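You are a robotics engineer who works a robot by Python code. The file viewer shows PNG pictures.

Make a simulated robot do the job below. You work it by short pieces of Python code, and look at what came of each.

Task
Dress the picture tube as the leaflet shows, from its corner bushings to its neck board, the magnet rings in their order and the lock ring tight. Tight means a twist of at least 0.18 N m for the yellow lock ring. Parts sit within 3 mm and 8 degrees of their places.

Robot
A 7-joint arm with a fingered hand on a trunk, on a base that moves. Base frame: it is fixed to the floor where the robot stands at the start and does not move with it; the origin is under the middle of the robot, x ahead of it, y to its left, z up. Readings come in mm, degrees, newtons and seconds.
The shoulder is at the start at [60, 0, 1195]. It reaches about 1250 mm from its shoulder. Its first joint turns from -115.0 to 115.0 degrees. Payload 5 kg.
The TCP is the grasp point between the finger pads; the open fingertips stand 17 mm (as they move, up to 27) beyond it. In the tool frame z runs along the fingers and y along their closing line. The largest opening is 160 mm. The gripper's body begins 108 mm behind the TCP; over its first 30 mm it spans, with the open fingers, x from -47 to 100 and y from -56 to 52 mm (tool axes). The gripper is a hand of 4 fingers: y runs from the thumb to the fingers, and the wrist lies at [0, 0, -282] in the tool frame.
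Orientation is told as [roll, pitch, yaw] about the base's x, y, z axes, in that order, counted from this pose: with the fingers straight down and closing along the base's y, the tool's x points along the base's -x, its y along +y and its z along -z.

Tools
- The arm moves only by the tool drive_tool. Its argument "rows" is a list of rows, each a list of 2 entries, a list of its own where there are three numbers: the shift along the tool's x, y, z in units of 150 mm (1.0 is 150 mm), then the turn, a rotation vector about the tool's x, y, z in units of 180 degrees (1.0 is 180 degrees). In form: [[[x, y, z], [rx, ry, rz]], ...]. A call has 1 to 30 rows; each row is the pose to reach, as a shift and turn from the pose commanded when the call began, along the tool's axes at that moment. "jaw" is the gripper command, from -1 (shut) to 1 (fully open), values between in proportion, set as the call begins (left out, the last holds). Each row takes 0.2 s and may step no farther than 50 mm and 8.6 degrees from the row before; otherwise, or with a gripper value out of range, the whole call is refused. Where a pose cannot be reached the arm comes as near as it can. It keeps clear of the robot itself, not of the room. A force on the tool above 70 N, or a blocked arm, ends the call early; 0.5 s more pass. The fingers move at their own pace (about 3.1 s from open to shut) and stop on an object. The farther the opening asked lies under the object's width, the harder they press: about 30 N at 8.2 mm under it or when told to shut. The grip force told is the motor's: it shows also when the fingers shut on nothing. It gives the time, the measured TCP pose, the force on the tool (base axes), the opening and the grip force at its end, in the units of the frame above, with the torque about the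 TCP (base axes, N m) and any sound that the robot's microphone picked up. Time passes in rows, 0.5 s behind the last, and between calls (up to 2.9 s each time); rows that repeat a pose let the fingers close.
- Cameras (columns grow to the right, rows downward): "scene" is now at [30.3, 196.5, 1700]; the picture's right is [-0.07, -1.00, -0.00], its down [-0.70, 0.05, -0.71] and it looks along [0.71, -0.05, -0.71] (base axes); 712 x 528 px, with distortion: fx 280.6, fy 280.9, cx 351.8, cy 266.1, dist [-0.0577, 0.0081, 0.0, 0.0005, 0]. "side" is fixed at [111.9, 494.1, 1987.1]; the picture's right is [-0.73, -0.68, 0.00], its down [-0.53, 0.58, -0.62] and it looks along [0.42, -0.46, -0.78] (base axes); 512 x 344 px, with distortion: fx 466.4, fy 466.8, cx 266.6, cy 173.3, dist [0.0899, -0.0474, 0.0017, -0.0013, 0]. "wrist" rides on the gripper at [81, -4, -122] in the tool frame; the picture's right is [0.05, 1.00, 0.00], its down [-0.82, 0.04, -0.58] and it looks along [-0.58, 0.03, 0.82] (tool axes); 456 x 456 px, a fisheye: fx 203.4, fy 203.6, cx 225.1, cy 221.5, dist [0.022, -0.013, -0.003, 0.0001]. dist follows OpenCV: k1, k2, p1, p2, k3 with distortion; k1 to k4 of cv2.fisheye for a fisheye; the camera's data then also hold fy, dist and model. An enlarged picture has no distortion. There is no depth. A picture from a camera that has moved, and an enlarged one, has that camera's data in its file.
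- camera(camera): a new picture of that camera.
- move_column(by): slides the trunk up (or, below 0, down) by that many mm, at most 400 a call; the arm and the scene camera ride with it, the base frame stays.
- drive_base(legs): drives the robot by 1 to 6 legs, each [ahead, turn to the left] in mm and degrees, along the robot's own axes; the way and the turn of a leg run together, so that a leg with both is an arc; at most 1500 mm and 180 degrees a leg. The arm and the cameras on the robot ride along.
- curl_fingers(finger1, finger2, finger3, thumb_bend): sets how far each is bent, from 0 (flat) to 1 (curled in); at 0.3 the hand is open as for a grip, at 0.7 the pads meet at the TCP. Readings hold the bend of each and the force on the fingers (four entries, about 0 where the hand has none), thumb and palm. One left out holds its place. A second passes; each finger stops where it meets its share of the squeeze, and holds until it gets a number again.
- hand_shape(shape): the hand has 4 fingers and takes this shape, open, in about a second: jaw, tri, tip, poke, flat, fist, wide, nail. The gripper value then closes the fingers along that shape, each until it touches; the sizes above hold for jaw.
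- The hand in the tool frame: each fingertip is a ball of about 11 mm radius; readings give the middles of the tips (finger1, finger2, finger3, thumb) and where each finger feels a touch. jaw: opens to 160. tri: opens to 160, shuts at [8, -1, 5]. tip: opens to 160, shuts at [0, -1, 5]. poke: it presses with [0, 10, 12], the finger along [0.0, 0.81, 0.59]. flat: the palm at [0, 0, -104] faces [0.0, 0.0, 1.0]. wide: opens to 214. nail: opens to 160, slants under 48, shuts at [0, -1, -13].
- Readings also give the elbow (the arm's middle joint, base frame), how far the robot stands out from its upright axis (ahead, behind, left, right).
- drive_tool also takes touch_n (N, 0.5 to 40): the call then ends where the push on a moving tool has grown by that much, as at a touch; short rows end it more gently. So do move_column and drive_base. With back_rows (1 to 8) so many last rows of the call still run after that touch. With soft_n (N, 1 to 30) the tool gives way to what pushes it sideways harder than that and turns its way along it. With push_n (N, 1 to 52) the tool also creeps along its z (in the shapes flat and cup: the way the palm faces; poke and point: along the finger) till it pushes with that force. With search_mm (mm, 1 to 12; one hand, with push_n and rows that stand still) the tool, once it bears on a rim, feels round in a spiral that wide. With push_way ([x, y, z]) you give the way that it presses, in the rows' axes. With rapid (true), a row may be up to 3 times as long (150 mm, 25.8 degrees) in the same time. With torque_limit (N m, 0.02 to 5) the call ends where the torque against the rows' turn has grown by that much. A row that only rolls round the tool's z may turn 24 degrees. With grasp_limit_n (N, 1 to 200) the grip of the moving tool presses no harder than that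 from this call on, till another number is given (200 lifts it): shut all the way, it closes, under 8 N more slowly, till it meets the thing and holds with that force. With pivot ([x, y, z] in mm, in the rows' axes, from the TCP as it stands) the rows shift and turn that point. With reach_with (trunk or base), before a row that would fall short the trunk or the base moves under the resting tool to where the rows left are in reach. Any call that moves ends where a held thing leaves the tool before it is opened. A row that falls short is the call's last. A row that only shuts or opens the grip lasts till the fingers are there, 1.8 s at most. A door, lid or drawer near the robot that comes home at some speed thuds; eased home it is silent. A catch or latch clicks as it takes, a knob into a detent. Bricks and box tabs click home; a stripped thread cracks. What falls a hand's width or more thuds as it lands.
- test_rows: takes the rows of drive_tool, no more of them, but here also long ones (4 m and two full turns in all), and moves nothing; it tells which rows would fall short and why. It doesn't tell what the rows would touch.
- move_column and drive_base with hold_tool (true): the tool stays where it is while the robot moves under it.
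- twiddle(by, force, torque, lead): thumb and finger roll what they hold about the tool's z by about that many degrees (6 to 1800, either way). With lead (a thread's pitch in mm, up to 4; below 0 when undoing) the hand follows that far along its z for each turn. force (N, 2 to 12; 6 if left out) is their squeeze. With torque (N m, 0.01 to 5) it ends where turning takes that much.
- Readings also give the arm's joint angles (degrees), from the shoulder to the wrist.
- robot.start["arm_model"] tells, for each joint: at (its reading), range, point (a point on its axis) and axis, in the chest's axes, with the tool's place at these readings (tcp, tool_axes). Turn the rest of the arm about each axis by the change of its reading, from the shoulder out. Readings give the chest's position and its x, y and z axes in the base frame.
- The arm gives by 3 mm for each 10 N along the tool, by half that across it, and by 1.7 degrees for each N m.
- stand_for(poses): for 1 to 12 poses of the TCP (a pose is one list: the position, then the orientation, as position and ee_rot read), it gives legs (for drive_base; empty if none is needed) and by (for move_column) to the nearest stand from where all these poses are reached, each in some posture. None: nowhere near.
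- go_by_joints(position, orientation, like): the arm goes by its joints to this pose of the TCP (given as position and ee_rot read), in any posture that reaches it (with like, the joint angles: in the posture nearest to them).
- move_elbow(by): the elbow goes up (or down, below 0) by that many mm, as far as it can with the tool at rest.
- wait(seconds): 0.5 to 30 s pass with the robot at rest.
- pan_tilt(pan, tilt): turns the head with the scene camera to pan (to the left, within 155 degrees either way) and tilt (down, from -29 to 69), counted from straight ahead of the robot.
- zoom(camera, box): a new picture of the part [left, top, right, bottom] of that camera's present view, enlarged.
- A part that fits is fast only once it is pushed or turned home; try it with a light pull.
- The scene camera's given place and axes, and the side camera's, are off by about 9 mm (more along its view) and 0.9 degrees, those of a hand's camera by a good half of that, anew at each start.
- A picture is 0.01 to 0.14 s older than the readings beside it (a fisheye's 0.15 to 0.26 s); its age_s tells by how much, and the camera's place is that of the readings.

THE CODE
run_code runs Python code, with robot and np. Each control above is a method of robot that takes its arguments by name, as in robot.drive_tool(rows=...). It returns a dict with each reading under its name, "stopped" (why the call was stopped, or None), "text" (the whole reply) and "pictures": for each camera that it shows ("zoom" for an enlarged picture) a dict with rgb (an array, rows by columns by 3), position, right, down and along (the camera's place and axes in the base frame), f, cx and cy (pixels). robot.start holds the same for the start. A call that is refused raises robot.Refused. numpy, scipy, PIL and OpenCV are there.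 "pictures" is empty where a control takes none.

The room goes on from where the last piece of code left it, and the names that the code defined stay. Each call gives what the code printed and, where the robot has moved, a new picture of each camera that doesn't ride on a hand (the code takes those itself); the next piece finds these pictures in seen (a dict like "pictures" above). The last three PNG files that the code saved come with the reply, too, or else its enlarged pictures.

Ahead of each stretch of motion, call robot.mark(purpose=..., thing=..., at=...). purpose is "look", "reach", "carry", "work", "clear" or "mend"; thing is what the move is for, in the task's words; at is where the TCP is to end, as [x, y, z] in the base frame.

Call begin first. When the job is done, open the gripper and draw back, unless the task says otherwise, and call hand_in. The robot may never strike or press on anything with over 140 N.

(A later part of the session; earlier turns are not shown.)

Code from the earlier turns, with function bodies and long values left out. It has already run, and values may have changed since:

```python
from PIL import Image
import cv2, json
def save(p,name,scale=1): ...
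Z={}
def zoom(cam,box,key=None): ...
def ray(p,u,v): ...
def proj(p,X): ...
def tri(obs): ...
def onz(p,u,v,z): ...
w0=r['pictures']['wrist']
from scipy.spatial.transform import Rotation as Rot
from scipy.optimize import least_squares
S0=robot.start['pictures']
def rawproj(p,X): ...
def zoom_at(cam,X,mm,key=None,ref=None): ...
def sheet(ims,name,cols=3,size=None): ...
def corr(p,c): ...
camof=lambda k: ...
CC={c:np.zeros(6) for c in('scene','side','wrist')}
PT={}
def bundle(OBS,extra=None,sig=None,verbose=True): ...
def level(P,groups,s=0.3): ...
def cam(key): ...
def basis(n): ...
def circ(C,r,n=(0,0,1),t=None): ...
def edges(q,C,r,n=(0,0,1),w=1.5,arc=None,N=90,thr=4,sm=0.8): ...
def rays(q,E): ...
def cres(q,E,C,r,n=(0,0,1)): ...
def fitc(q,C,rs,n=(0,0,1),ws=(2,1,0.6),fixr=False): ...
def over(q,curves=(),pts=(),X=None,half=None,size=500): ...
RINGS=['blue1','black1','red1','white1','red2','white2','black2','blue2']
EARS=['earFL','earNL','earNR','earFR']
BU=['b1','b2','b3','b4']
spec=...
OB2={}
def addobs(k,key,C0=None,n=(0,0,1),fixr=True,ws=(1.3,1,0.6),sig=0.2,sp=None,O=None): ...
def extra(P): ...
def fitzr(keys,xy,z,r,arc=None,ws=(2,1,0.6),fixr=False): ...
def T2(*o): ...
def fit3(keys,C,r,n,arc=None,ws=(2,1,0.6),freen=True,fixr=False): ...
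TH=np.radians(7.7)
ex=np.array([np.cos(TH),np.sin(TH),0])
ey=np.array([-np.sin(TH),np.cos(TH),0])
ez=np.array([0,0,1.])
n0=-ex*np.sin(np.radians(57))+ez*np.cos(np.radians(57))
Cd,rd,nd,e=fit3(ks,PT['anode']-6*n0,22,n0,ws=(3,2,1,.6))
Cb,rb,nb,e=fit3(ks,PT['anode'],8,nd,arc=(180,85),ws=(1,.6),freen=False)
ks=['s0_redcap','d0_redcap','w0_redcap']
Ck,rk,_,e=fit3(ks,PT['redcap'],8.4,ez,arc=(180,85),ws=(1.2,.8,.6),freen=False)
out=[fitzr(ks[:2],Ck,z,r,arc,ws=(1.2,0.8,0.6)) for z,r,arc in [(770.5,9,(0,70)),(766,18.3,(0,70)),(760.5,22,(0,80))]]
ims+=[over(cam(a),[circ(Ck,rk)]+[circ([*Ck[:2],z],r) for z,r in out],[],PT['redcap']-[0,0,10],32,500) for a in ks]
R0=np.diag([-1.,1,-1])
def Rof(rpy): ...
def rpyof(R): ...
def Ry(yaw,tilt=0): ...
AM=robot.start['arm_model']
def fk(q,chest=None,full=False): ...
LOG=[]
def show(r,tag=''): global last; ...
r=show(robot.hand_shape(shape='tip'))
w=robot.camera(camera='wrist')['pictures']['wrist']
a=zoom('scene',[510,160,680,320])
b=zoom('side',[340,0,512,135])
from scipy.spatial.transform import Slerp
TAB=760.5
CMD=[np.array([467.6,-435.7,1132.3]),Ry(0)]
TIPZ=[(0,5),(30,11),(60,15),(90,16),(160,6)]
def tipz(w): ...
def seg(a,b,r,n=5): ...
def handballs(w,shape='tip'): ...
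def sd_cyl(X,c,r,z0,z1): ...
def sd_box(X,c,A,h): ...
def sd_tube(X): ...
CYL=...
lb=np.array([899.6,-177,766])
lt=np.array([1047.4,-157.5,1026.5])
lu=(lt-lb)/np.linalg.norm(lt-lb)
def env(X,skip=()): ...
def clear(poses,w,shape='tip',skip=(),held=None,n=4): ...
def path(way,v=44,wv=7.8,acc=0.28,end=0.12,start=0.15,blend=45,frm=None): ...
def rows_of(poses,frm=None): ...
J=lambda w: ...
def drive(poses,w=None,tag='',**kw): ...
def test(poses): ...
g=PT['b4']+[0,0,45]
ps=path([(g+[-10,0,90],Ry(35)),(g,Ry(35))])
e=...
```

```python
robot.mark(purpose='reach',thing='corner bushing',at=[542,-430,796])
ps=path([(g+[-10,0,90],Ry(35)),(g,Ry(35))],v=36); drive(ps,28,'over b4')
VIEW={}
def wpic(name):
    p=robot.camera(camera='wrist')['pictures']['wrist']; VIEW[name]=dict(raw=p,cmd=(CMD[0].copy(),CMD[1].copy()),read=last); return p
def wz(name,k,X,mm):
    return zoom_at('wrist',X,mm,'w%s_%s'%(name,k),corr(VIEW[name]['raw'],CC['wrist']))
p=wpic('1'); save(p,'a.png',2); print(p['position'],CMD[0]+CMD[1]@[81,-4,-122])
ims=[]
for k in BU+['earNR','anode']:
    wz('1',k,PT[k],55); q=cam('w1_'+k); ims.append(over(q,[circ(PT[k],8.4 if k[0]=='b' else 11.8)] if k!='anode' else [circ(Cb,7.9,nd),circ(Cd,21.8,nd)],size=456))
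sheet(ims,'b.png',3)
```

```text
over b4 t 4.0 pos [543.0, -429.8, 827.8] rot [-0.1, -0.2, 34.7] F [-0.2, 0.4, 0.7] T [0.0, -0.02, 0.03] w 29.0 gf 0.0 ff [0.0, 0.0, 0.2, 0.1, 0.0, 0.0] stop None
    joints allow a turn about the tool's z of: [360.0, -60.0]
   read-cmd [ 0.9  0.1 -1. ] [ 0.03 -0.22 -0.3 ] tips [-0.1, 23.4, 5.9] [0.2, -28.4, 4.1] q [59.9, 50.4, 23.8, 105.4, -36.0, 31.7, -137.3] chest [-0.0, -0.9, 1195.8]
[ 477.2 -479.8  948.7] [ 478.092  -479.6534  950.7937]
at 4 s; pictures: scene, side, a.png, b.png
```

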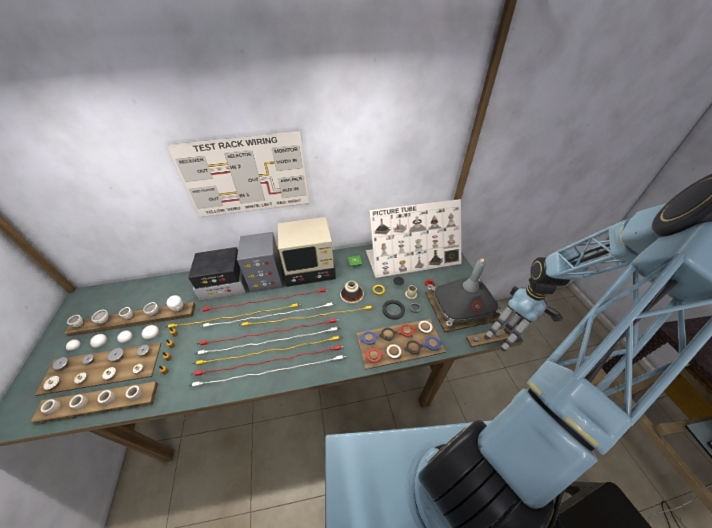

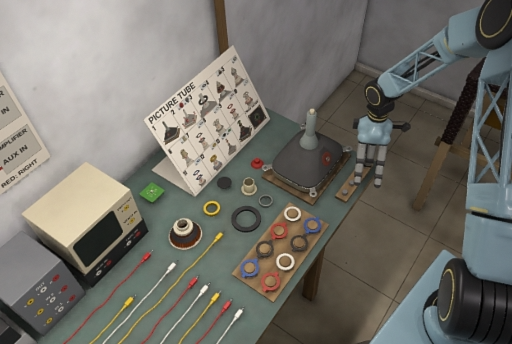

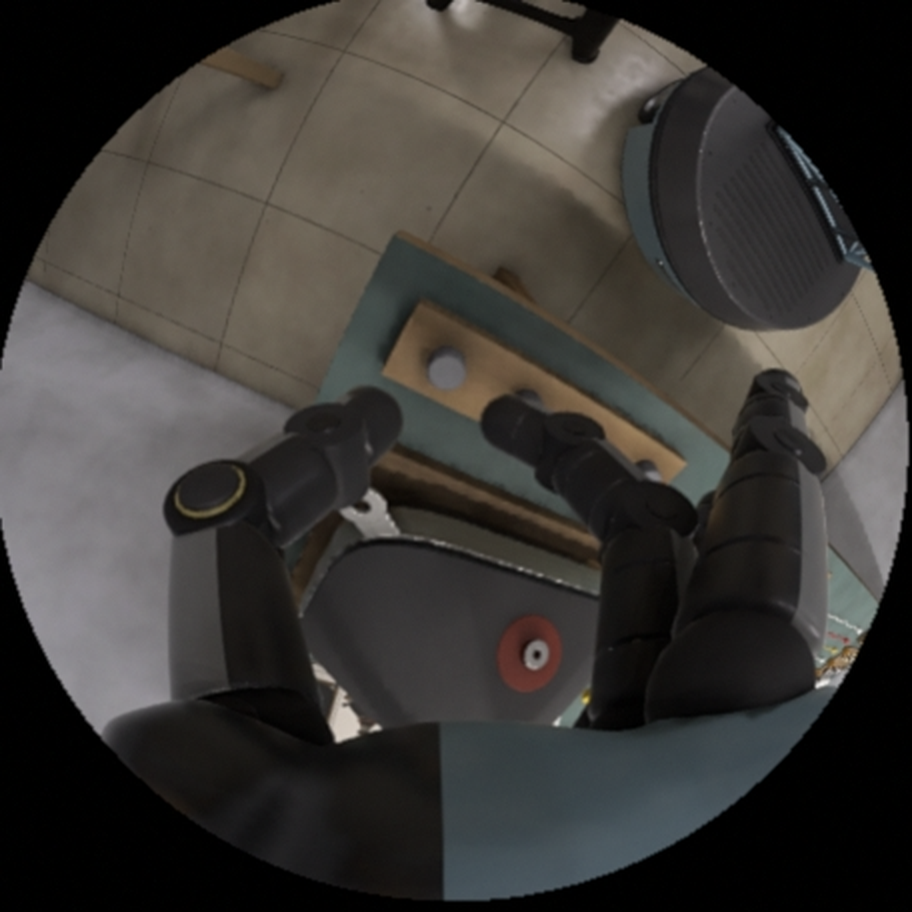

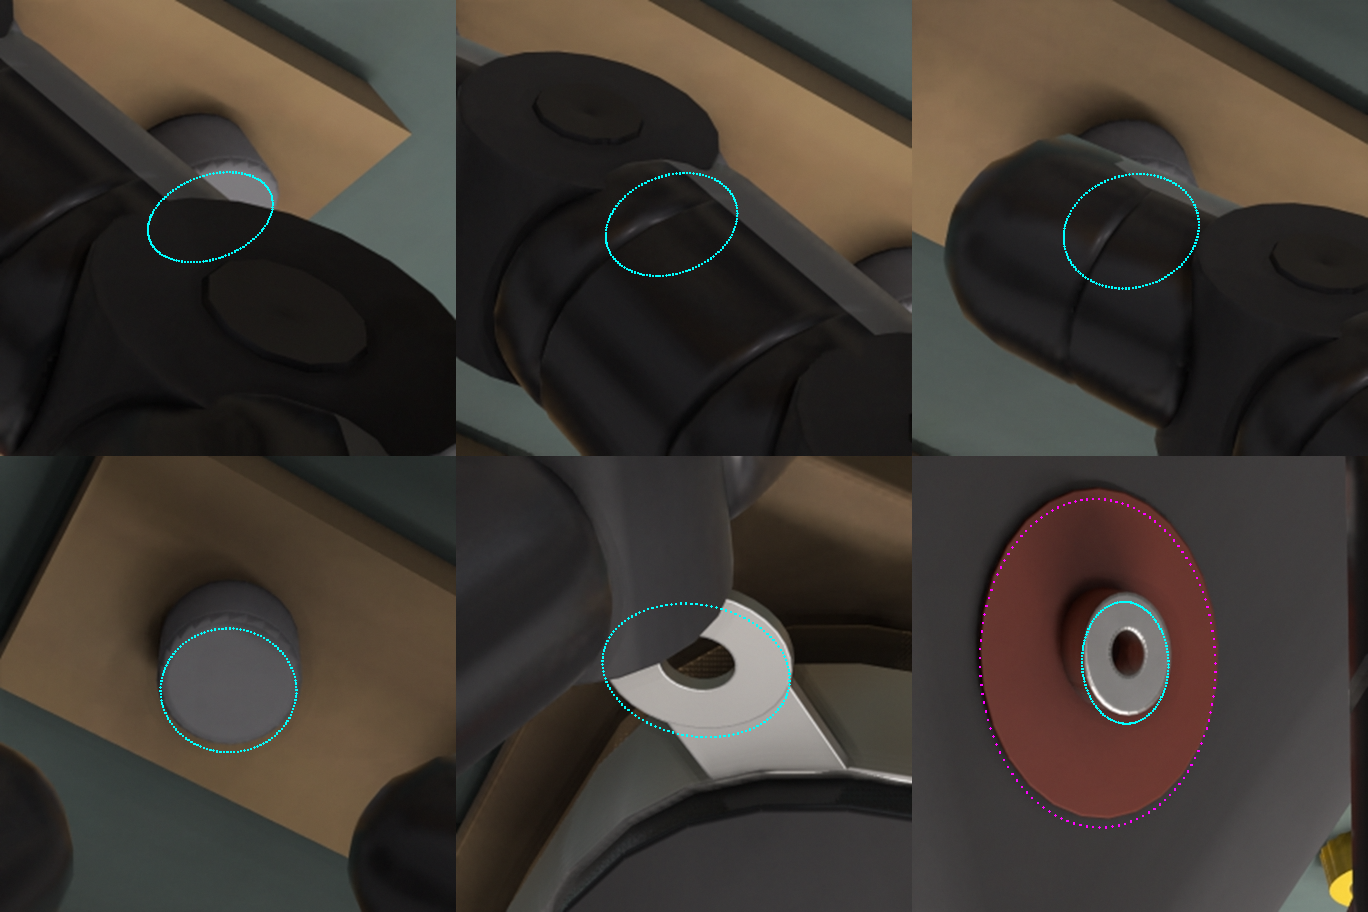

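```python
VIEW['0']=dict(raw=w0,cmd=(np.array([467.6,-435.7,1132.3]),Ry(0)),read=robot.start)
def camR(p):
    U,_,Vt=np.linalg.svd(np.stack([p['right'],p['down'],p['along']],1).astype(float));return U@Vt
for n,V in VIEW.items():
    Rr=Rof(V['read']['ee_rot']); p=V['raw']
    print(n,'by reading',Rr.T@(p['position']-V['read']['position']),Rot.from_matrix(Rr.T@camR(p)).as_rotvec(degrees=True))
    print(n,'by cmd    ',V['cmd'][1].T@(p['position']-V['cmd'][0]),Rot.from_matrix(V['cmd'][1].T@camR(p)).as_rotvec(degrees=True))
    pf,Rf=fk(V['read']['joint angles'],V['read']['chest position']); print(n,'by fk     ',Rf.T@(p['position']-pf),Rot.from_matrix(Rf.T@camR(p)).as_rotvec(degrees=True))
wz('1','tips',CMD[0]+CMD[1]@[0,-1,5],110)
q=cam('w1_tips')
def ball(q,C,r=11):
    v=q['position']-C;d=np.linalg.norm(v);return circ(C+v/d*r*r/d,r*np.sqrt(1-r*r/d/d),v)
Rr=Rof(last['ee_rot']);pr=np.array(last['position'])
over(q,[ball(q,pr+Rr@last['fingertips'][i]) for i in(1,3)],size=900).save('a.png')
a=zoom_at('side',CMD[0]+[0,0,50],230,'d1_hand',corr(S0['side'],CC['side'])); b=zoom_at('scene',CMD[0]+[0,0,50],230,'s1_hand',corr(seen['scene'],CC['scene']))
sheet([over(cam(k),[ball(cam(k),pr+Rr@last['fingertips'][i]) for i in range(4)],size=780) for k in('d1_hand','s1_hand')],'b.png',2)
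print(seen['scene']['position'],seen['scene']['along'])
```

```text
1 by reading [  82.1385   -3.8601 -121.1809] [-28.093  -26.6277  84.0331]
1 by cmd     [  81.8148   -3.6085 -119.9063] [-28.1127 -26.949   84.2544]
1 by fk      [  81.504    -3.2857 -119.6708] [-28.1447 -26.6699  84.0964]
0 by reading [  81.1887   -2.3114 -121.138 ] [-28.1307 -26.7113  84.0846]
0 by cmd     [  81.4   -3.1 -120.2] [-28.1267 -26.8618  84.0365]
0 by fk      [  81.3385   -3.702  -120.0627] [-28.2281 -26.84    84.0795]
[  30.1  196.4 1700. ] [ 0.706  -0.051  -0.7064]
at 4 s; pictures: a.png, b.png
```

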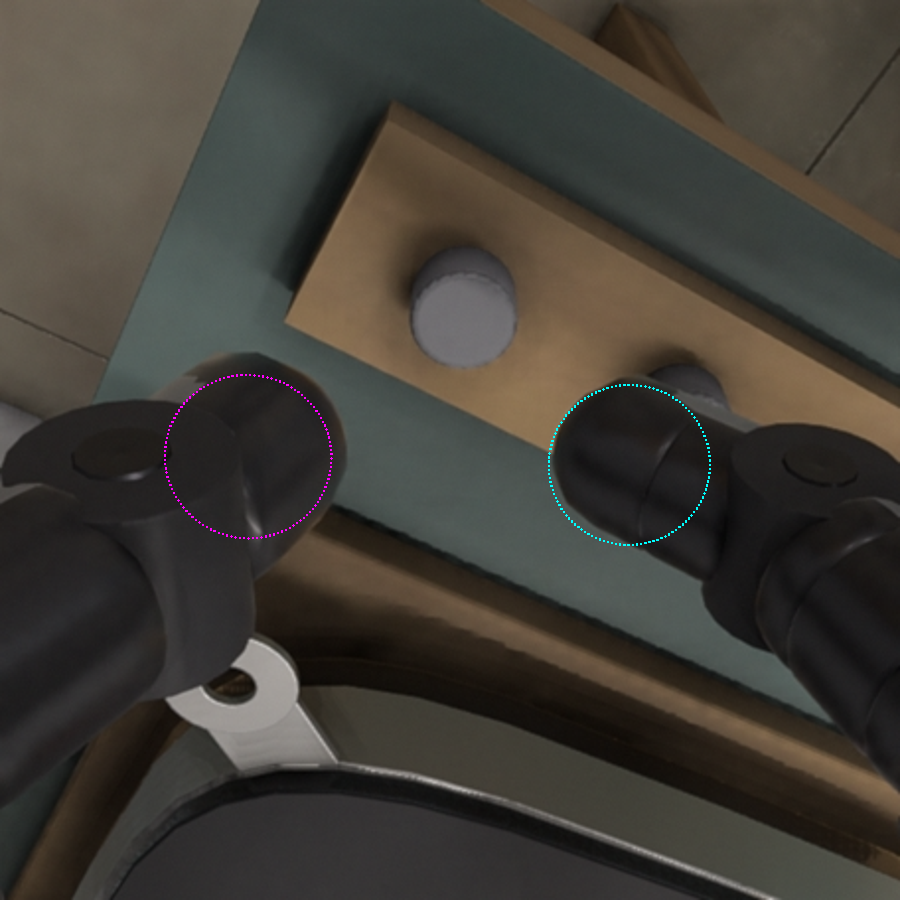

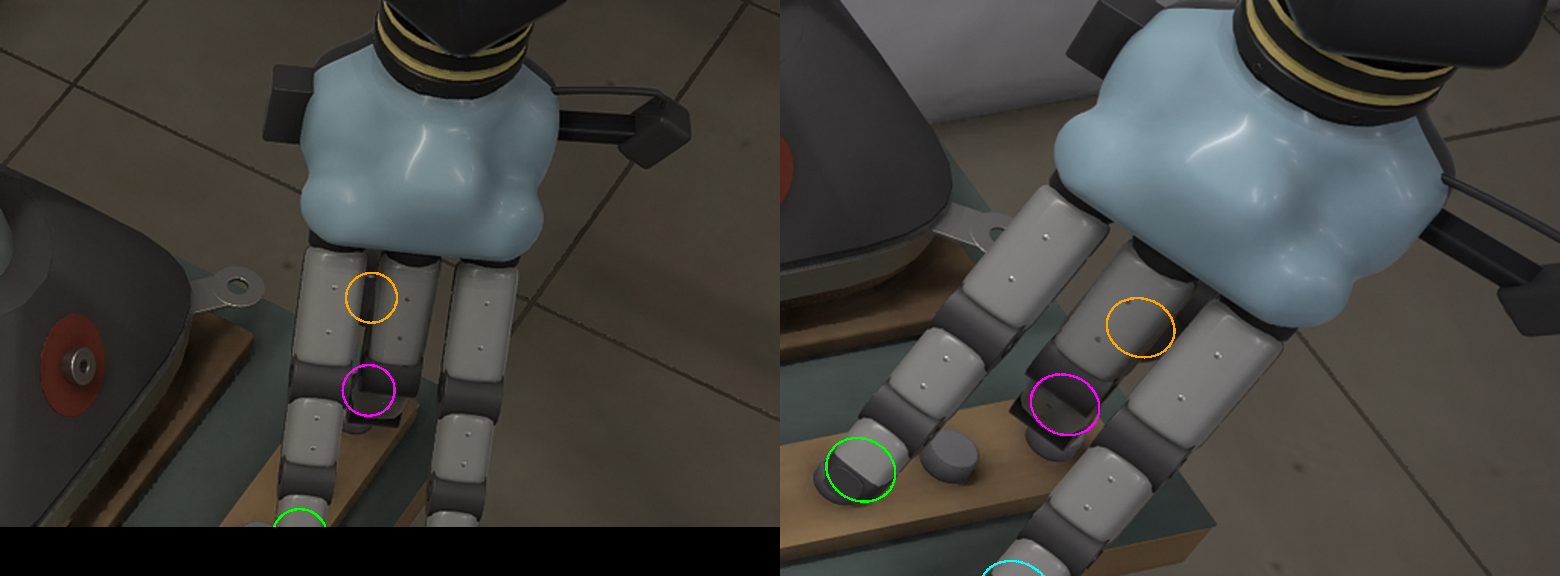

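```python
PT['disc']=Cd.copy(); PT['boss']=Cb.copy(); PT['redcap']=Ck.copy()
spec['disc']=[(21.85,)]; spec['boss']=[(2.7,0,(0,70)),(7.9,0,(180,80))]; spec['redcap']=[(8.7,0,(180,85))]
OB2.pop('anode',None); OB2['redcap']=[]
ims=[]
for a in ['s0_anode','d0_anode','w0_anode','w1_anode']:
    C,r,e,im=addobs('disc',a,n=nd,ws=(2,1,.6),sig=0.15 if a[0]!='w' else 0.08);ims.append(im);print(a,C,e)
for a in ['s0_redcap','d0_redcap','w0_redcap']:
    C,r,e,im=addobs('redcap',a,ws=(.8,.6),sig=0.4);ims.append(im)
C,r,e,im=addobs('b4','w1_b4',ws=(1.5,.8,.4),sig=0.08,fixr=False);ims.append(im);print(C,r,e)
C,r,e,im=addobs('earNR','w1_earNR',C0=PT['earNR']+[-1,0,0],ws=(1.2,.6,.4),sig=0.15,sp=[(4.9,0,(180,70)),(11.8,0,(70,25))]);ims.append(im);print(C,r,e)
sheet(ims,'a.png',5)
def extra(P):
    r=level(P,[EARS,BU,[k for k in RINGS if 'white' not in k],['white1','white2'],['rbFL','rbFR','rbNL','rbNR']],0.15)
    m=np.mean([P[k] for k in EARS],0)
    r+=list((m-P['neck top'])[:2]/0.2)
    r+=list((P['earFL']+P['earNR']-P['earFR']-P['earNL'])[:2]/0.2)
    return r
s=bundle(OB2,extra)
print(np.linalg.norm(PT['b1']-PT['b4'])/3,np.linalg.norm(PT['blue2']-PT['red2'])/3,np.linalg.norm(PT['blue1']-PT['red2']))
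```

```text
s0_anode [ 619.2548 -313.8349  851.785 ] 0.05337924710340554
d0_anode [ 619.3548 -313.6723  851.9886] 0.05774555324450245
w0_anode [ 619.3909 -313.7098  852.0408] 0.044514088509466074
w1_anode [ 618.6773 -313.7882  850.828 ] 0.07718324813499769
[ 540.8969 -430.7147  783.7937] [np.float64(8.570103374670678)] 0.07467207030594586
[ 609.7857 -429.4659  811.3958] [4.9, 11.8] 0.02976372386224914
scene [11.4  4.4 -2. ] [-0.15 -0.64  0.31]
side [-2.8  0.9 -9.1] [-0.55 -0.42  0.26]
wrist [-0.7  0.8  1.2] [ 0.04 -0.06  0.51]
yellow [798.6  26.9 769.5] [('s0_yellow', 0.0), ('d0_yellow', 0.0)]
clamp [ 692.5 -108.   769.9] [('s0_clamp', 0.0), ('d0_clamp', 0.0)]
sleeve [ 765.8 -107.9  801.4] [('s0_sleeve', 0.0), ('d0_sleeve', 0.0)]
bcap [840.1 -67.7 772.4] [('s0_bcap', 0.0), ('d0_bcap', 0.0)]
yoke [789.7 144.1 824.8] [('s0_yoke', 0.0), ('d0_yoke', 0.0)]
rubber [693.4 -19.9 766.6] [('s0_rubber', 0.0), ('d0_rubber', 0.0)]
blue1 [564.6  96.3 777.9] [('s0_blue1', 0.0), ('d0_blue1', 0.0), ('w0_blue1', 0.0)]
black1 [574.5  22.9 777.9] [('s0_black1', 0.1), ('d0_black1', 0.1)]
red1 [584.4 -50.7 777.9] [('s0_red1', 0.1), ('d0_red1', 0.1)]
white1 [ 594.3 -124.2  777.9] [('s0_white1', 0.0), ('d0_white1', 0.0)]
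red2 [493.1  86.6 777.9] [('s0_red2', 0.0), ('d0_red2', 0.0), ('w0_red2', 0.0)]
white2 [503.   13.2 777.8] [('s0_white2', 0.1), ('d0_white2', 0.1), ('w0_white2', 0.0)]
black2 [512.9 -60.3 777.8] [('s0_black2', 0.0), ('d0_black2', 0.1), ('w0_black2', 0.1)]
blue2 [ 522.8 -133.8  777.8] [('s0_blue2', 0.1), ('d0_blue2', 0.1), ('w0_blue2', 0.0)]
earFL [ 762.8 -182.4  809.6] [('s0_earFL', 0.1), ('d0_earFL', 0.1), ('w0_earFL', 0.0)]
earNL [ 582.  -206.8  809.6] [('s0_earNL', 0.0), ('d0_earNL', 0.0), ('w0_earNL', 0.1)]
earNR [ 612.2 -431.   809.6] [('s0_earNR', 0.1), ('d0_earNR', 0.1), ('w0_earNR', 0.1), ('w1_earNR', 0.0)]
earFR [ 792.9 -406.6  809.6] [('d0_earFR', 0.0), ('w0_earFR', 0.0)]
b1 [ 524.6 -298.2  781.9] [('s0_b1', 0.1), ('d0_b1', 0.0), ('w0_b1', 0.1)]
b2 [ 530.5 -342.9  781.9] [('s0_b2', 0.0), ('d0_b2', 0.1), ('w0_b2', 0.1)]
b3 [ 536.6 -387.6  781.9] [('s0_b3', 0.1), ('d0_b3', 0.1), ('w0_b3', 0.1)]
b4 [ 542.6 -432.2  781.9] [('s0_b4', 0.0), ('d0_b4', 0.1), ('w0_b4', 0.1), ('w1_b4', 0.0)]
neck top [ 687.5 -306.6 1026.5] [('s0_neck top', 0.1), ('d0_neck top', 0.0), ('w0_neck top', 0.1)]
rbFL [594.4 140.1 764.6] [('s_rings', 0.1), ('d_rings', 0.1), ('w_rings', 0.2)]
rbNL [450.1 120.4 764.6] [('s_rings', 0.5), ('d_rings', 1.0), ('w_rings', 0.6)]
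rbNR [ 490.4 -176.6  764.6] [('s_rings', 0.7), ('d_rings', 0.7), ('w_rings', 0.7)]
rbFR [ 634.  -156.6  764.6] [('s_rings', 0.2), ('d_rings', 0.2), ('w_rings', 0.2)]
redcap [ 821.  -203.8  782. ] [('s0_redcap', 0.1), ('d0_redcap', 0.1), ('w0_redcap', 0.0)]
board [980.9 115.  779.1] [('s_parts', 0.8), ('d_parts', 0.9)]
leaflet [875.3  28.9 760. ] [('s_parts', 0.1), ('d_parts', 0.1)]
disc [ 620.1 -315.6  850.3] [('s0_anode', 0.2), ('d0_anode', 0.0), ('w0_anode', 0.0), ('w1_anode', 0.0)]
45.07609981349674 74.14875368177404 72.17403021196658
at 4 s; pictures: a.png
```

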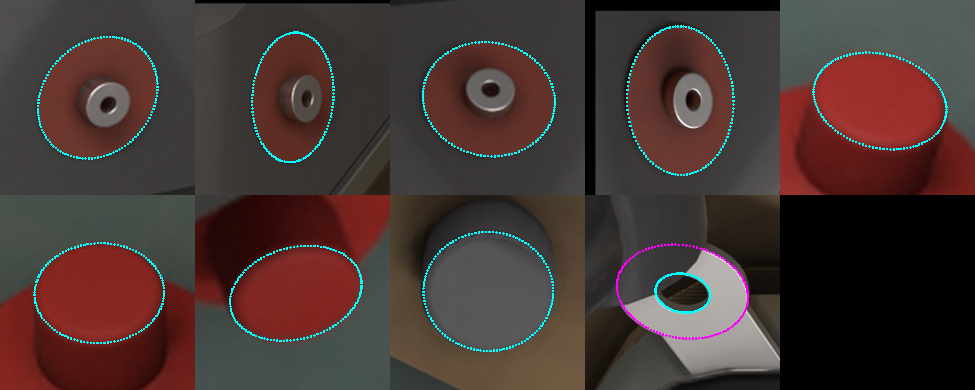

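```python
MP=np.array([81.3,-3.6,-121.4]); MR=Rot.from_rotvec([-28.13,-26.76,84.08],degrees=True).as_matrix()
def toolpose(p):
    R=camR(p)@MR.T; return np.array(p['position'])-R@MP,R
def extra(P):
    r=level(P,[EARS,BU,[k for k in RINGS if 'white' not in k],['white1','white2'],['rbFL','rbFR','rbNL','rbNR']],0.15)
    m=np.mean([P[k] for k in EARS],0)
    r+=list((m-P['neck top'])[:2]/0.2)
    r+=list((P['earFL']+P['earNR']-P['earFR']-P['earNL'])[:2]/0.2)
    r+=[(np.linalg.norm(P['b1']-P['b4'])-135)/0.2,(np.linalg.norm(P['blue2']-P['red2'])-222)/0.2]
    return r
s=bundle(OB2,extra,verbose=False); print(CC['wrist'][:3],np.degrees(CC['wrist'][3:]),PT['b4'],PT['neck top'],np.linalg.norm(PT['blue2']-PT['red2']))
pt,Rt=toolpose(VIEW['1']['raw']); print(pt,rpyof(Rt),toolpose(w0)[0],rpyof(toolpose(w0)[1]))
wz('1','f2',pt+Rt@[0,24,6],40); wz('1','th',pt+Rt@[0,-27,4],40)
ims=[over(cam('w1_f2'),[ball(cam('w1_f2'),pt+Rt@[0,24,6])],size=700),over(cam('w1_th'),[ball(cam('w1_th'),pt+Rt@[0,-27.5,4])],size=700)]
sheet(ims,'a.png',2)
print('b4 in tool',Rt.T@(PT['b4']-pt))
```

```text
[-0.6726  0.9059  1.1189] [ 0.0553 -0.0771  0.5093] [ 542.5649 -432.322   782.2502] [ 687.3093 -306.7793 1026.6636] 222.12686584102156
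[ 542.1665 -430.4651  827.4316] [-0.0647 -0.0954 34.7798] [ 467.6441 -435.3366 1131.1926] [-0.0713 -0.0683  0.0102]
b4 in tool [ 0.8073 -1.7014 45.1821]
at 4 s; pictures: a.png
```

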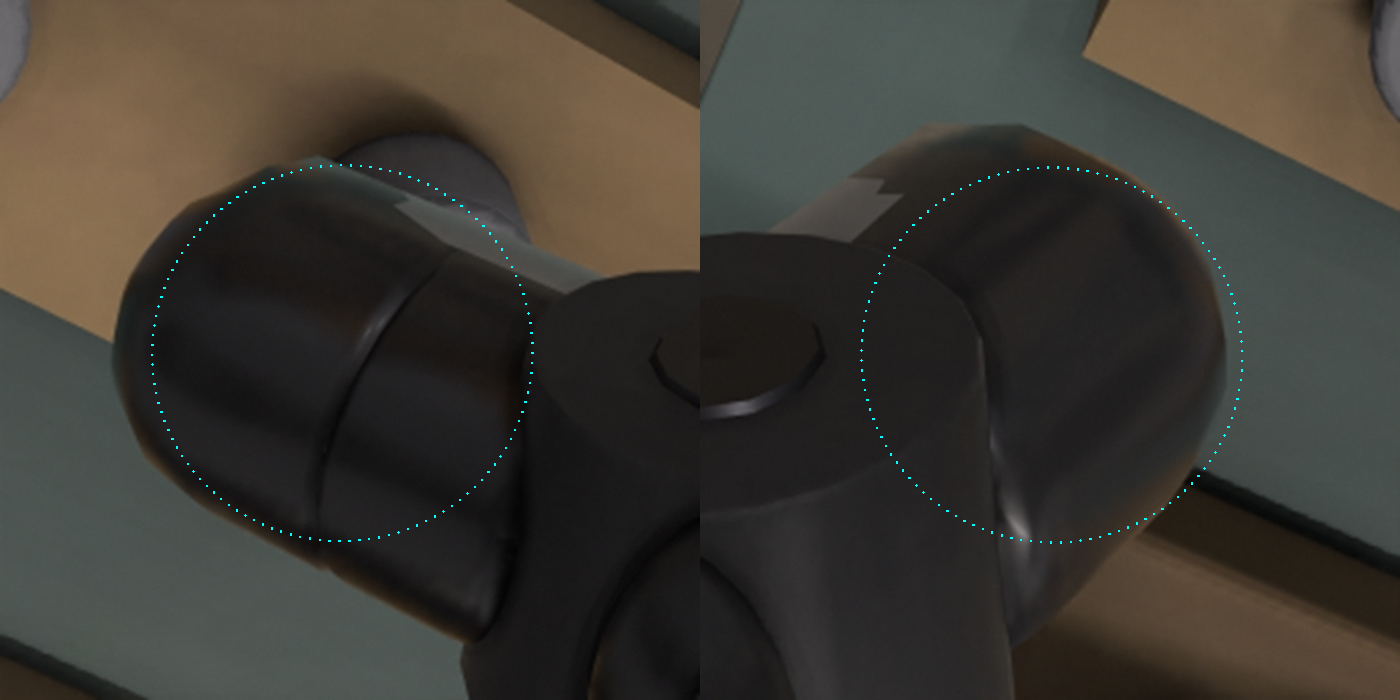

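```python
def sync(name='_'):
    p=wpic(name); pt,Rt=toolpose(p); print('   true',pt.round(2),rpyof(Rt).round(2),'true-cmd',(pt-CMD[0]).round(2)); CMD[0],CMD[1]=pt.copy(),Rt.copy(); VIEW[name]['tool']=(pt,Rt); return pt,Rt
def line(p1,steps,R=None,frm=None):
    """poses from CMD to p1 with the given step lengths (scaled to fit)"""
    p0,Ra=frm or CMD; R=Ra if R is None else R; s=np.cumsum(steps)/np.sum(steps); sl=Slerp([0,1],Rot.from_matrix([Ra,R]))
    return [(p0+(np.array(p1)-p0)*t,sl(min(t,1)).as_matrix()) for t in s]
sync()
Rg=Ry(35); pg=np.array([*PT['b4'][:2],0])-Rg@[0.3,-2.5,0]
ps=line(pg+[0,0,794],[3,5,5,5,5,5,3,2],Rg)+[(pg+[0,0,z],Rg) for z in np.arange(793,784.9,-1)]+[(pg+[0,0,787.5],Rg)]
r=drive(ps,tag='touch',touch_n=2.5,back_rows=1); sync()
```

```text
true [ 542.17 -430.47  827.43] [-0.06 -0.1  34.78] true-cmd [ 0.02 -0.55 -1.36]
touch t 7.8 pos [541.0, -429.3, 793.2] rot [0.0, 0.2, 35.1] F [0.5, 0.8, -0.5] T [0.0, 0.0, 0.02] w 26.8 gf 0.1 ff [0.0, 0.0, 0.0, 0.1, 0.1, 0.0] stop None
    joints allow a turn about the tool's z of: [360.0, -60.0]
    a touch in row 14; it went on from row 18
   read-cmd [-0.4  0.8  5.7] [-0.11  0.16  0.1 ] tips [-0.1, 23.4, 5.9] [0.0, -27.8, 5.1] q [58.4, 53.4, 21.8, 104.6, -37.7, 29.5, -136.3] chest [-0.0, -0.8, 1195.8]
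   true [ 541.54 -429.89  792.43] [ 0.12  0.2  35.24] true-cmd [0.16 0.21 4.93]
at 8 s; pictures: scene, side
```

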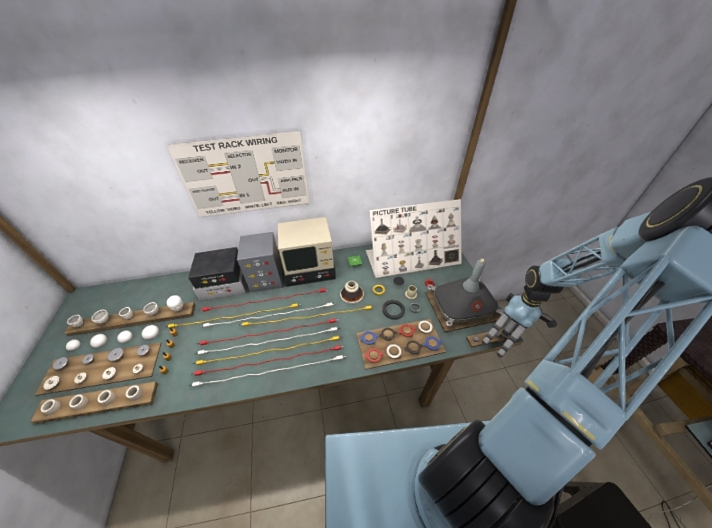

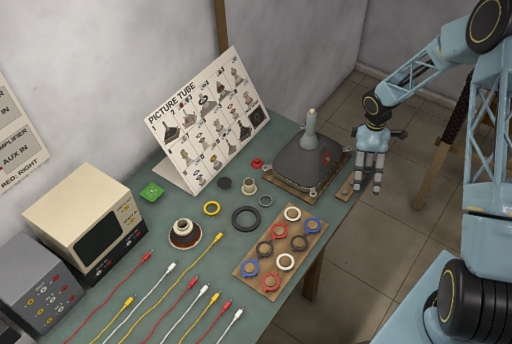

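```python
p=np.array([*CMD[0][:2],790.6]); r=drive([(p,CMD[1])]*4,w=0,tag='grip',grasp_limit_n=15); print(r['fingertips'],r['text'].split('head pan')[1])
pt,Rt=sync('2'); wz('2','b4',pt+Rt@[0,-2,8],60); q=cam('w2_b4')
C,rr,e,Es=fitc(q,PT['b4'],[(8.5,0,(180,50))],fixr=True,ws=(1.2,.6)); print(C,PT['b4'],Rt.T@(C-pt))
over(q,[circ(PT['b4'],8.5)],size=800).save('a.png')
```

```text
grip t 9.1 pos [541.2, -428.9, 792.6] rot [0.1, 0.2, 35.1] F [-0.3, -0.6, 1.0] T [-0.01, 0.0, 0.02] w 13.2 gf 14.2 ff [0.0, 1.2, 0.0, 0.1, 0.9, 0.0] stop None
    mean force: [0.03, -0.35, 1.03]
    touch: [-, [-1.3, 5.8, 10.1], -, [0.6, -12.4, 9.4]]
    joints allow a turn about the tool's z of: [360.0, -60.0]
   read-cmd [-0.3  1.   2. ] [-0.02 -0.01 -0.14] tips [0.3, 14.1, 5.5] [0.5, -22.0, 3.0] q [58.4, 53.6, 21.8, 104.5, -37.7, 29.6, -136.3] chest [-0.0, -0.9, 1195.8]
[[29.6, 123.2, -13.0], [0.3, 14.1, 5.5], [-30.2, 122.6, -13.7], [0.5, -22.0, 3.0]] , tilt: [-4.1, 44.9]
   true [ 541.3  -429.86  791.16] [ 0.19  0.32 35.29] true-cmd [-0.24  0.04  0.56]
[ 542.7177 -431.7146  782.2502] [ 542.5649 -432.322   782.2502] [-0.1329 -2.3647  8.9057]
at 9 s; pictures: scene, side, a.png
```

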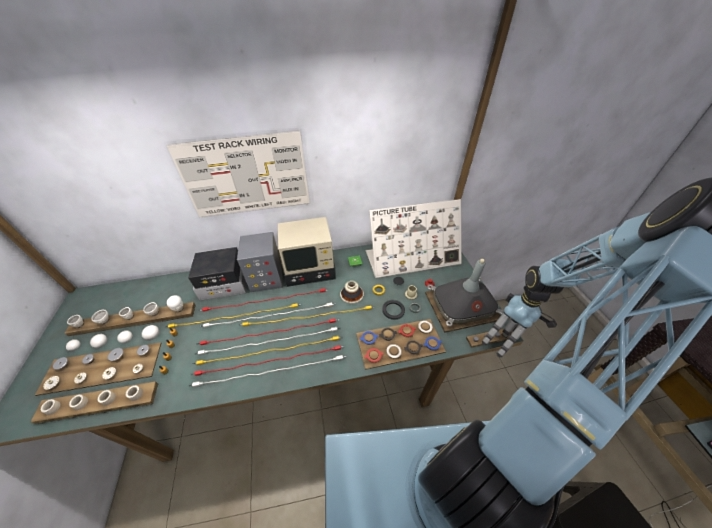

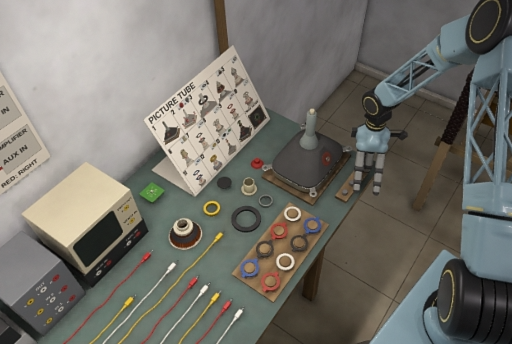

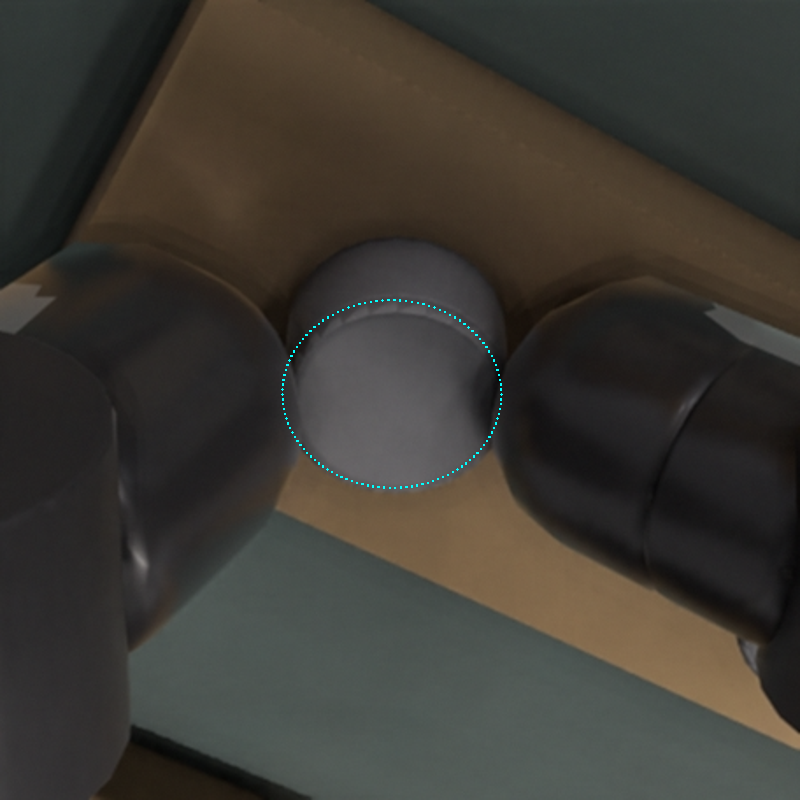

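```python
p=CMD[0]+[0,0,-1.5]; r=drive([(p,CMD[1])]*3,tag='seat')
pt,Rt=sync('2'); wz('2','b4',pt+Rt@[0,-2,8],60); q=cam('w2_b4')
over(q,[circ(PT['b4'],8.5)],size=800).save('a.png')
```

```text
seat t 10.2 pos [542.2, -430.3, 796.1] rot [-0.1, 0.1, 35.1] F [0.2, -0.3, 10.6] T [-0.03, -0.05, 0.02] w 11.0 gf 11.1 ff [0.0, 7.7, 0.1, 0.1, 8.3, 0.1] stop None
    mean force: [-0.23, -0.02, 10.57]
    touch: [-, [-0.7, 4.0, 13.0], -, [-0.4, -10.8, 12.1]]
    joints allow a turn about the tool's z of: [360.0, -60.0]
   read-cmd [ 0.9 -0.4  6.4] [-0.11 -0.34 -0.19] tips [0.6, 8.9, 4.5] [0.2, -14.3, 1.7] q [58.4, 53.4, 21.8, 104.5, -37.7, 29.5, -136.3] chest [-0.3, -0.5, 1195.9]
   true [ 543.19 -430.65  794.15] [-0.07  0.1  35.29] true-cmd [ 1.89 -0.79  4.48]
at 10 s; pictures: scene, side, a.png
```

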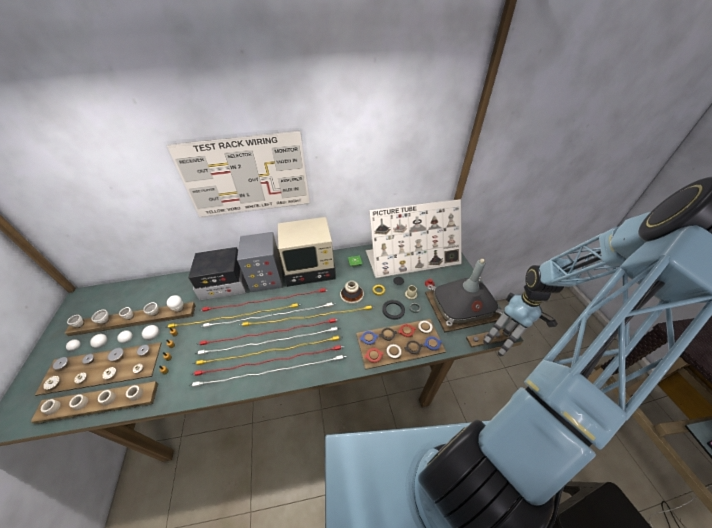

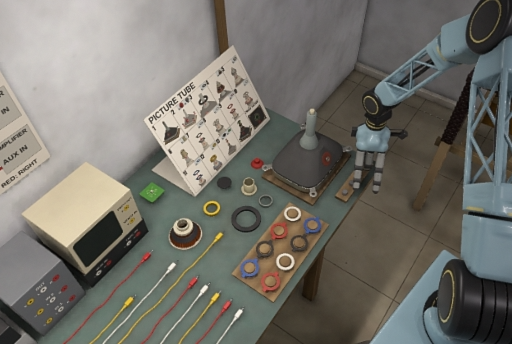

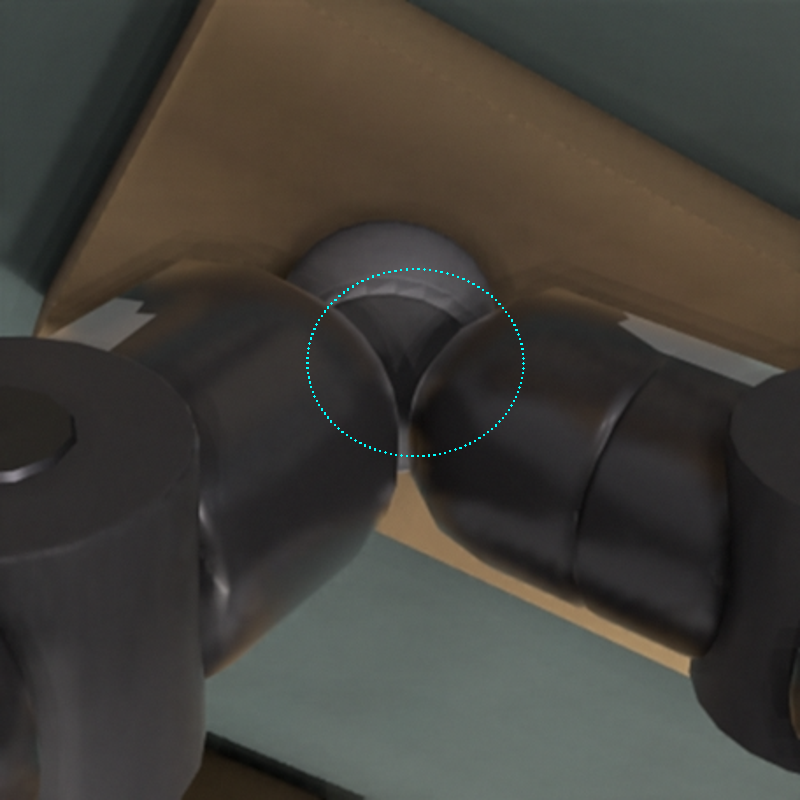

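```python
CMD[0]=np.array([541.3,-429.86,789.66]); CMD[1]=Ry(35.25)
robot.mark(purpose='mend',thing='corner bushing',at=[541,-430,815])
drive(line([541.3,-429.86,815],[4,8,8,5]),tag='lift')
show(robot.hand_shape(shape='nail')); print(last['fingertips'],last['bend'])
drive([(CMD[0],CMD[1])],w=28,tag='narrow',grasp_limit_n=30); print(last['fingertips'],last['bend'])
pt,Rt=sync('3'); save(VIEW['3']['raw'],'b.png',2); wz('3','tips',pt+Rt@[0,-2,8],100); q=cam('w3_tips')
over(q,[circ(PT['b4'],8.5)]+[ball(q,pt+Rt@last['fingertips'][i]) for i in(1,3)],size=900).save('a.png')
```

```text
lift t 11.5 pos [540.2, -429.0, 815.6] rot [0.2, 0.2, 35.3] F [0.0, -0.1, -0.4] T [0.0, 0.02, -0.01] w 8.7 gf 14.9 ff [0.0, 7.3, 0.0, 0.0, 7.9, 0.0] stop None
    touch: [-, [0.1, 1.1, 11.1], -, [0.0, -11.3, 12.0]]
    joints allow a turn about the tool's z of: [360.0, -60.0]
   read-cmd [-1.1  0.9  0.6] [0.05 0.28 0.05] tips [0.1, 7.1, 2.9] [-0.3, -12.7, 2.4] q [59.3, 51.5, 23.1, 105.2, -36.7, 31.2, -137.1] chest [0.1, -0.9, 1195.8]
 t 12.4 pos [540.2, -429.0, 815.3] rot [0.2, 0.2, 35.3] F [1.2, -0.1, 0.6] T [0.01, -0.02, 0.01] w 159.4 gf 0.0 ff [0.0, 0.1, 0.0, 0.0, 0.0, 0.0] stop None
[[29.9, 124.8, -14.4], [0.6, 85.4, 7.6], [-29.7, 118.1, -9.6], [0.6, -87.4, 6.9]] [0.01, 0.33, 0.06, 0.31]
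narrow t 15.5 pos [540.3, -429.0, 815.3] rot [0.2, 0.2, 35.3] F [-0.2, 0.0, 0.4] T [-0.04, 0.01, -0.01] w 29.4 gf 0.1 ff [0.0, 0.0, 0.0, 0.1, 0.0, 0.1] stop None
    mean force: [-0.03, -0.05, -0.09]
    joints allow a turn about the tool's z of: [360.0, -60.0]
   read-cmd [-1.   0.9  0.3] [0.05 0.28 0.05] tips [0.1, 24.9, -12.6] [-0.7, -28.2, -14.8] q [59.3, 51.5, 23.1, 105.1, -36.7, 31.2, -137.1] chest [0.1, -0.9, 1195.8]
[[29.8, 122.5, -11.8], [0.1, 24.9, -12.6], [-30.0, 124.1, -14.2], [-0.7, -28.2, -14.8]] [0.03, 0.68, 0.02, 0.53]
   true [ 541.72 -429.94  814.93] [ 0.17  0.2  35.29] true-cmd [ 0.42 -0.08 -0.07]
at 15 s; pictures: scene, side, b.png, a.png
```

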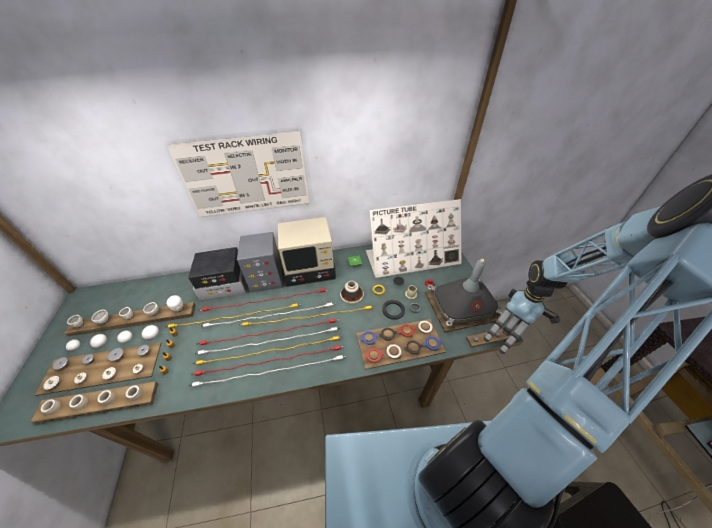

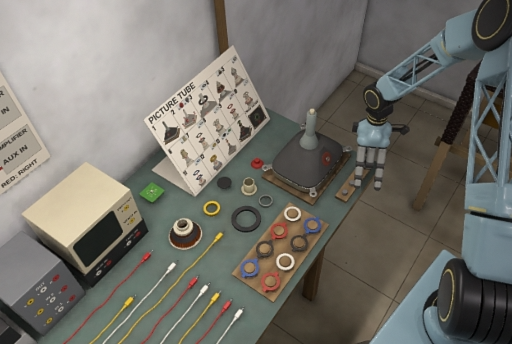

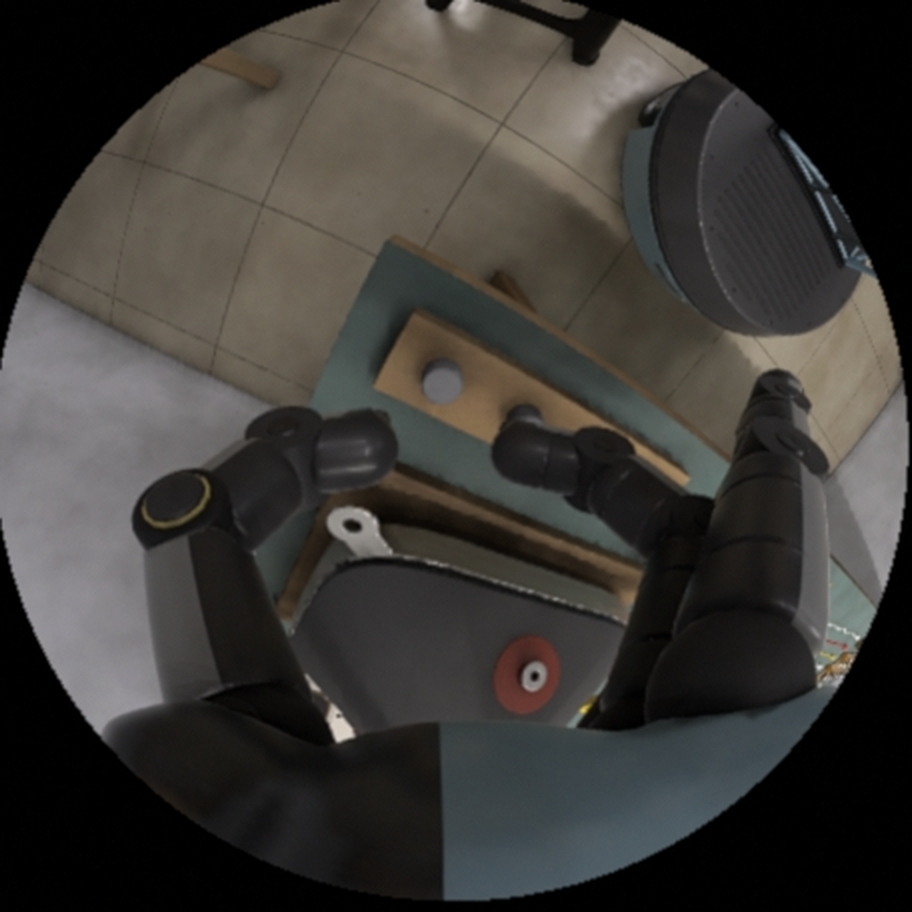

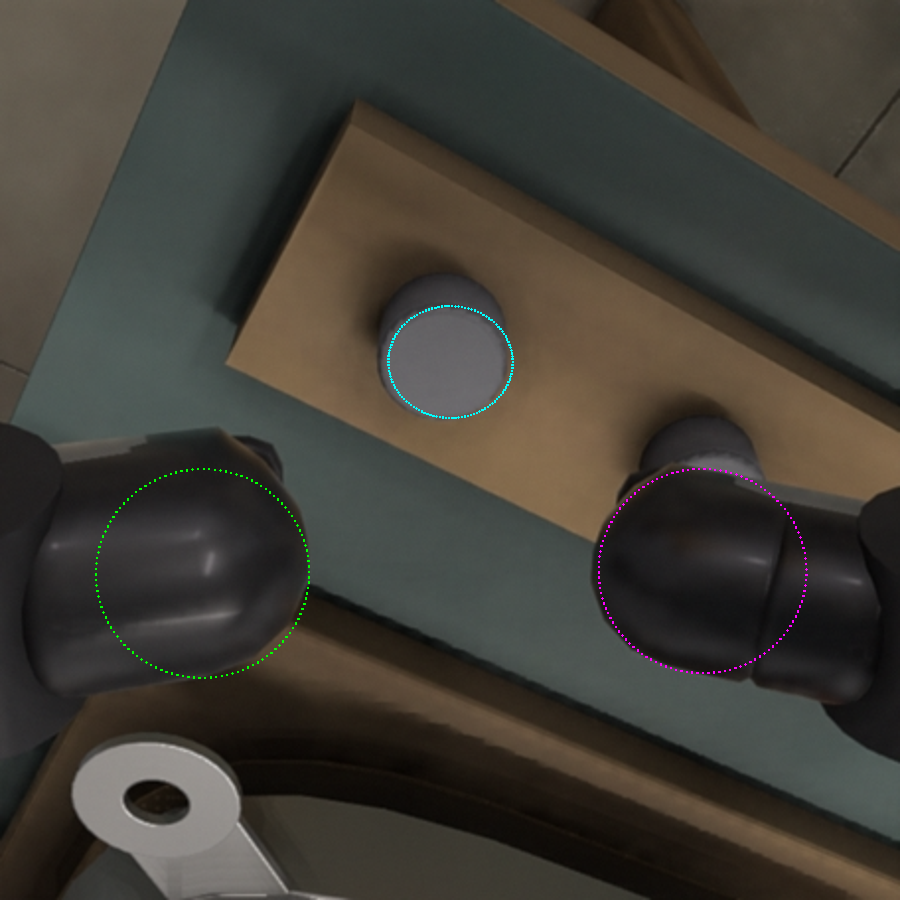

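```python
def fray(p,u,v):
    K=np.array([[p['f'],0,p['cx']],[0,p['fy'],p['cy']],[0,0,1.]]); x,y=cv2.fisheye.undistortPoints(np.array([[[u,v]]],float),K,np.array(p['dist'],float))[0,0]
    d=p['along']+x*p['right']+y*p['down']; return p['position'],d/np.linalg.norm(d)
pc=corr(VIEW['3']['raw'],CC['wrist'])
for u,v in[(277,430),(178,500),(603,445),(690,510)]:
    o,d=fray(pc,u/2,v/2); o=Rt.T@(o-pt); d=Rt.T@d; print((o+d*(13-o[0])/d[0]).round(1))
for u,v in[(275,445),(625,490)]:
    o,d=ray(cam('w3_tips'),u*456/900,v*456/900); o=Rt.T@(o-pt); d=Rt.T@d; print('nail',[(o+d*(x-o[0])/d[0]).round(1) for x in(0,5)])
ims=[]
wz('3','earNR',PT['earNR'],40); wz('3','disc',PT['disc'],65); wz('3','b4',PT['b4'],40)
C,r,e,im=addobs('earNR','w3_earNR',ws=(1.2,.6,.4),sig=0.08);ims.append(im);print(C-PT['earNR'],e)
C,r,e,im=addobs('disc','w3_disc',n=nd,ws=(1.2,.6,.4),sig=0.1);ims.append(im);print(C-PT['disc'],e)
C,r,e,im=addobs('b4','w3_b4',ws=(1.2,.6,.4),sp=[(8.55,0,(180,85))],O={});ims.append(im);print(C-PT['b4'],e)
wz('3','f2',pt+Rt@[0,20,-8],40); wz('3','th',pt+Rt@[0,-23,-8],40)
ims+= [Image.fromarray(np.clip(Z[k]['rgb']*1.8,0,255).astype(np.uint8)) for k in('w3_th','w3_f2')]
sheet(ims,'a.png',3,500)
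```

```text
[ 13.  -54.2 -22.3]
[ 13. -72. -56.]
[ 13.   45.7 -24.6]
[ 13.   63.  -53.6]
nail [array([  0. , -23.7,  10.4]), array([  5. , -22.4,   2.2])]
nail [array([ 0. , 18.4,  3. ]), array([ 5. , 17. , -4.8])]
[ 1.201  -0.5813  0.    ] 0.04066686801419437
[ 0.2323 -1.3527  0.0885] 0.05153947196354957
[ 0.7709 -0.5643  0.    ] 0.06827987763883453
at 15 s; pictures: a.png
```

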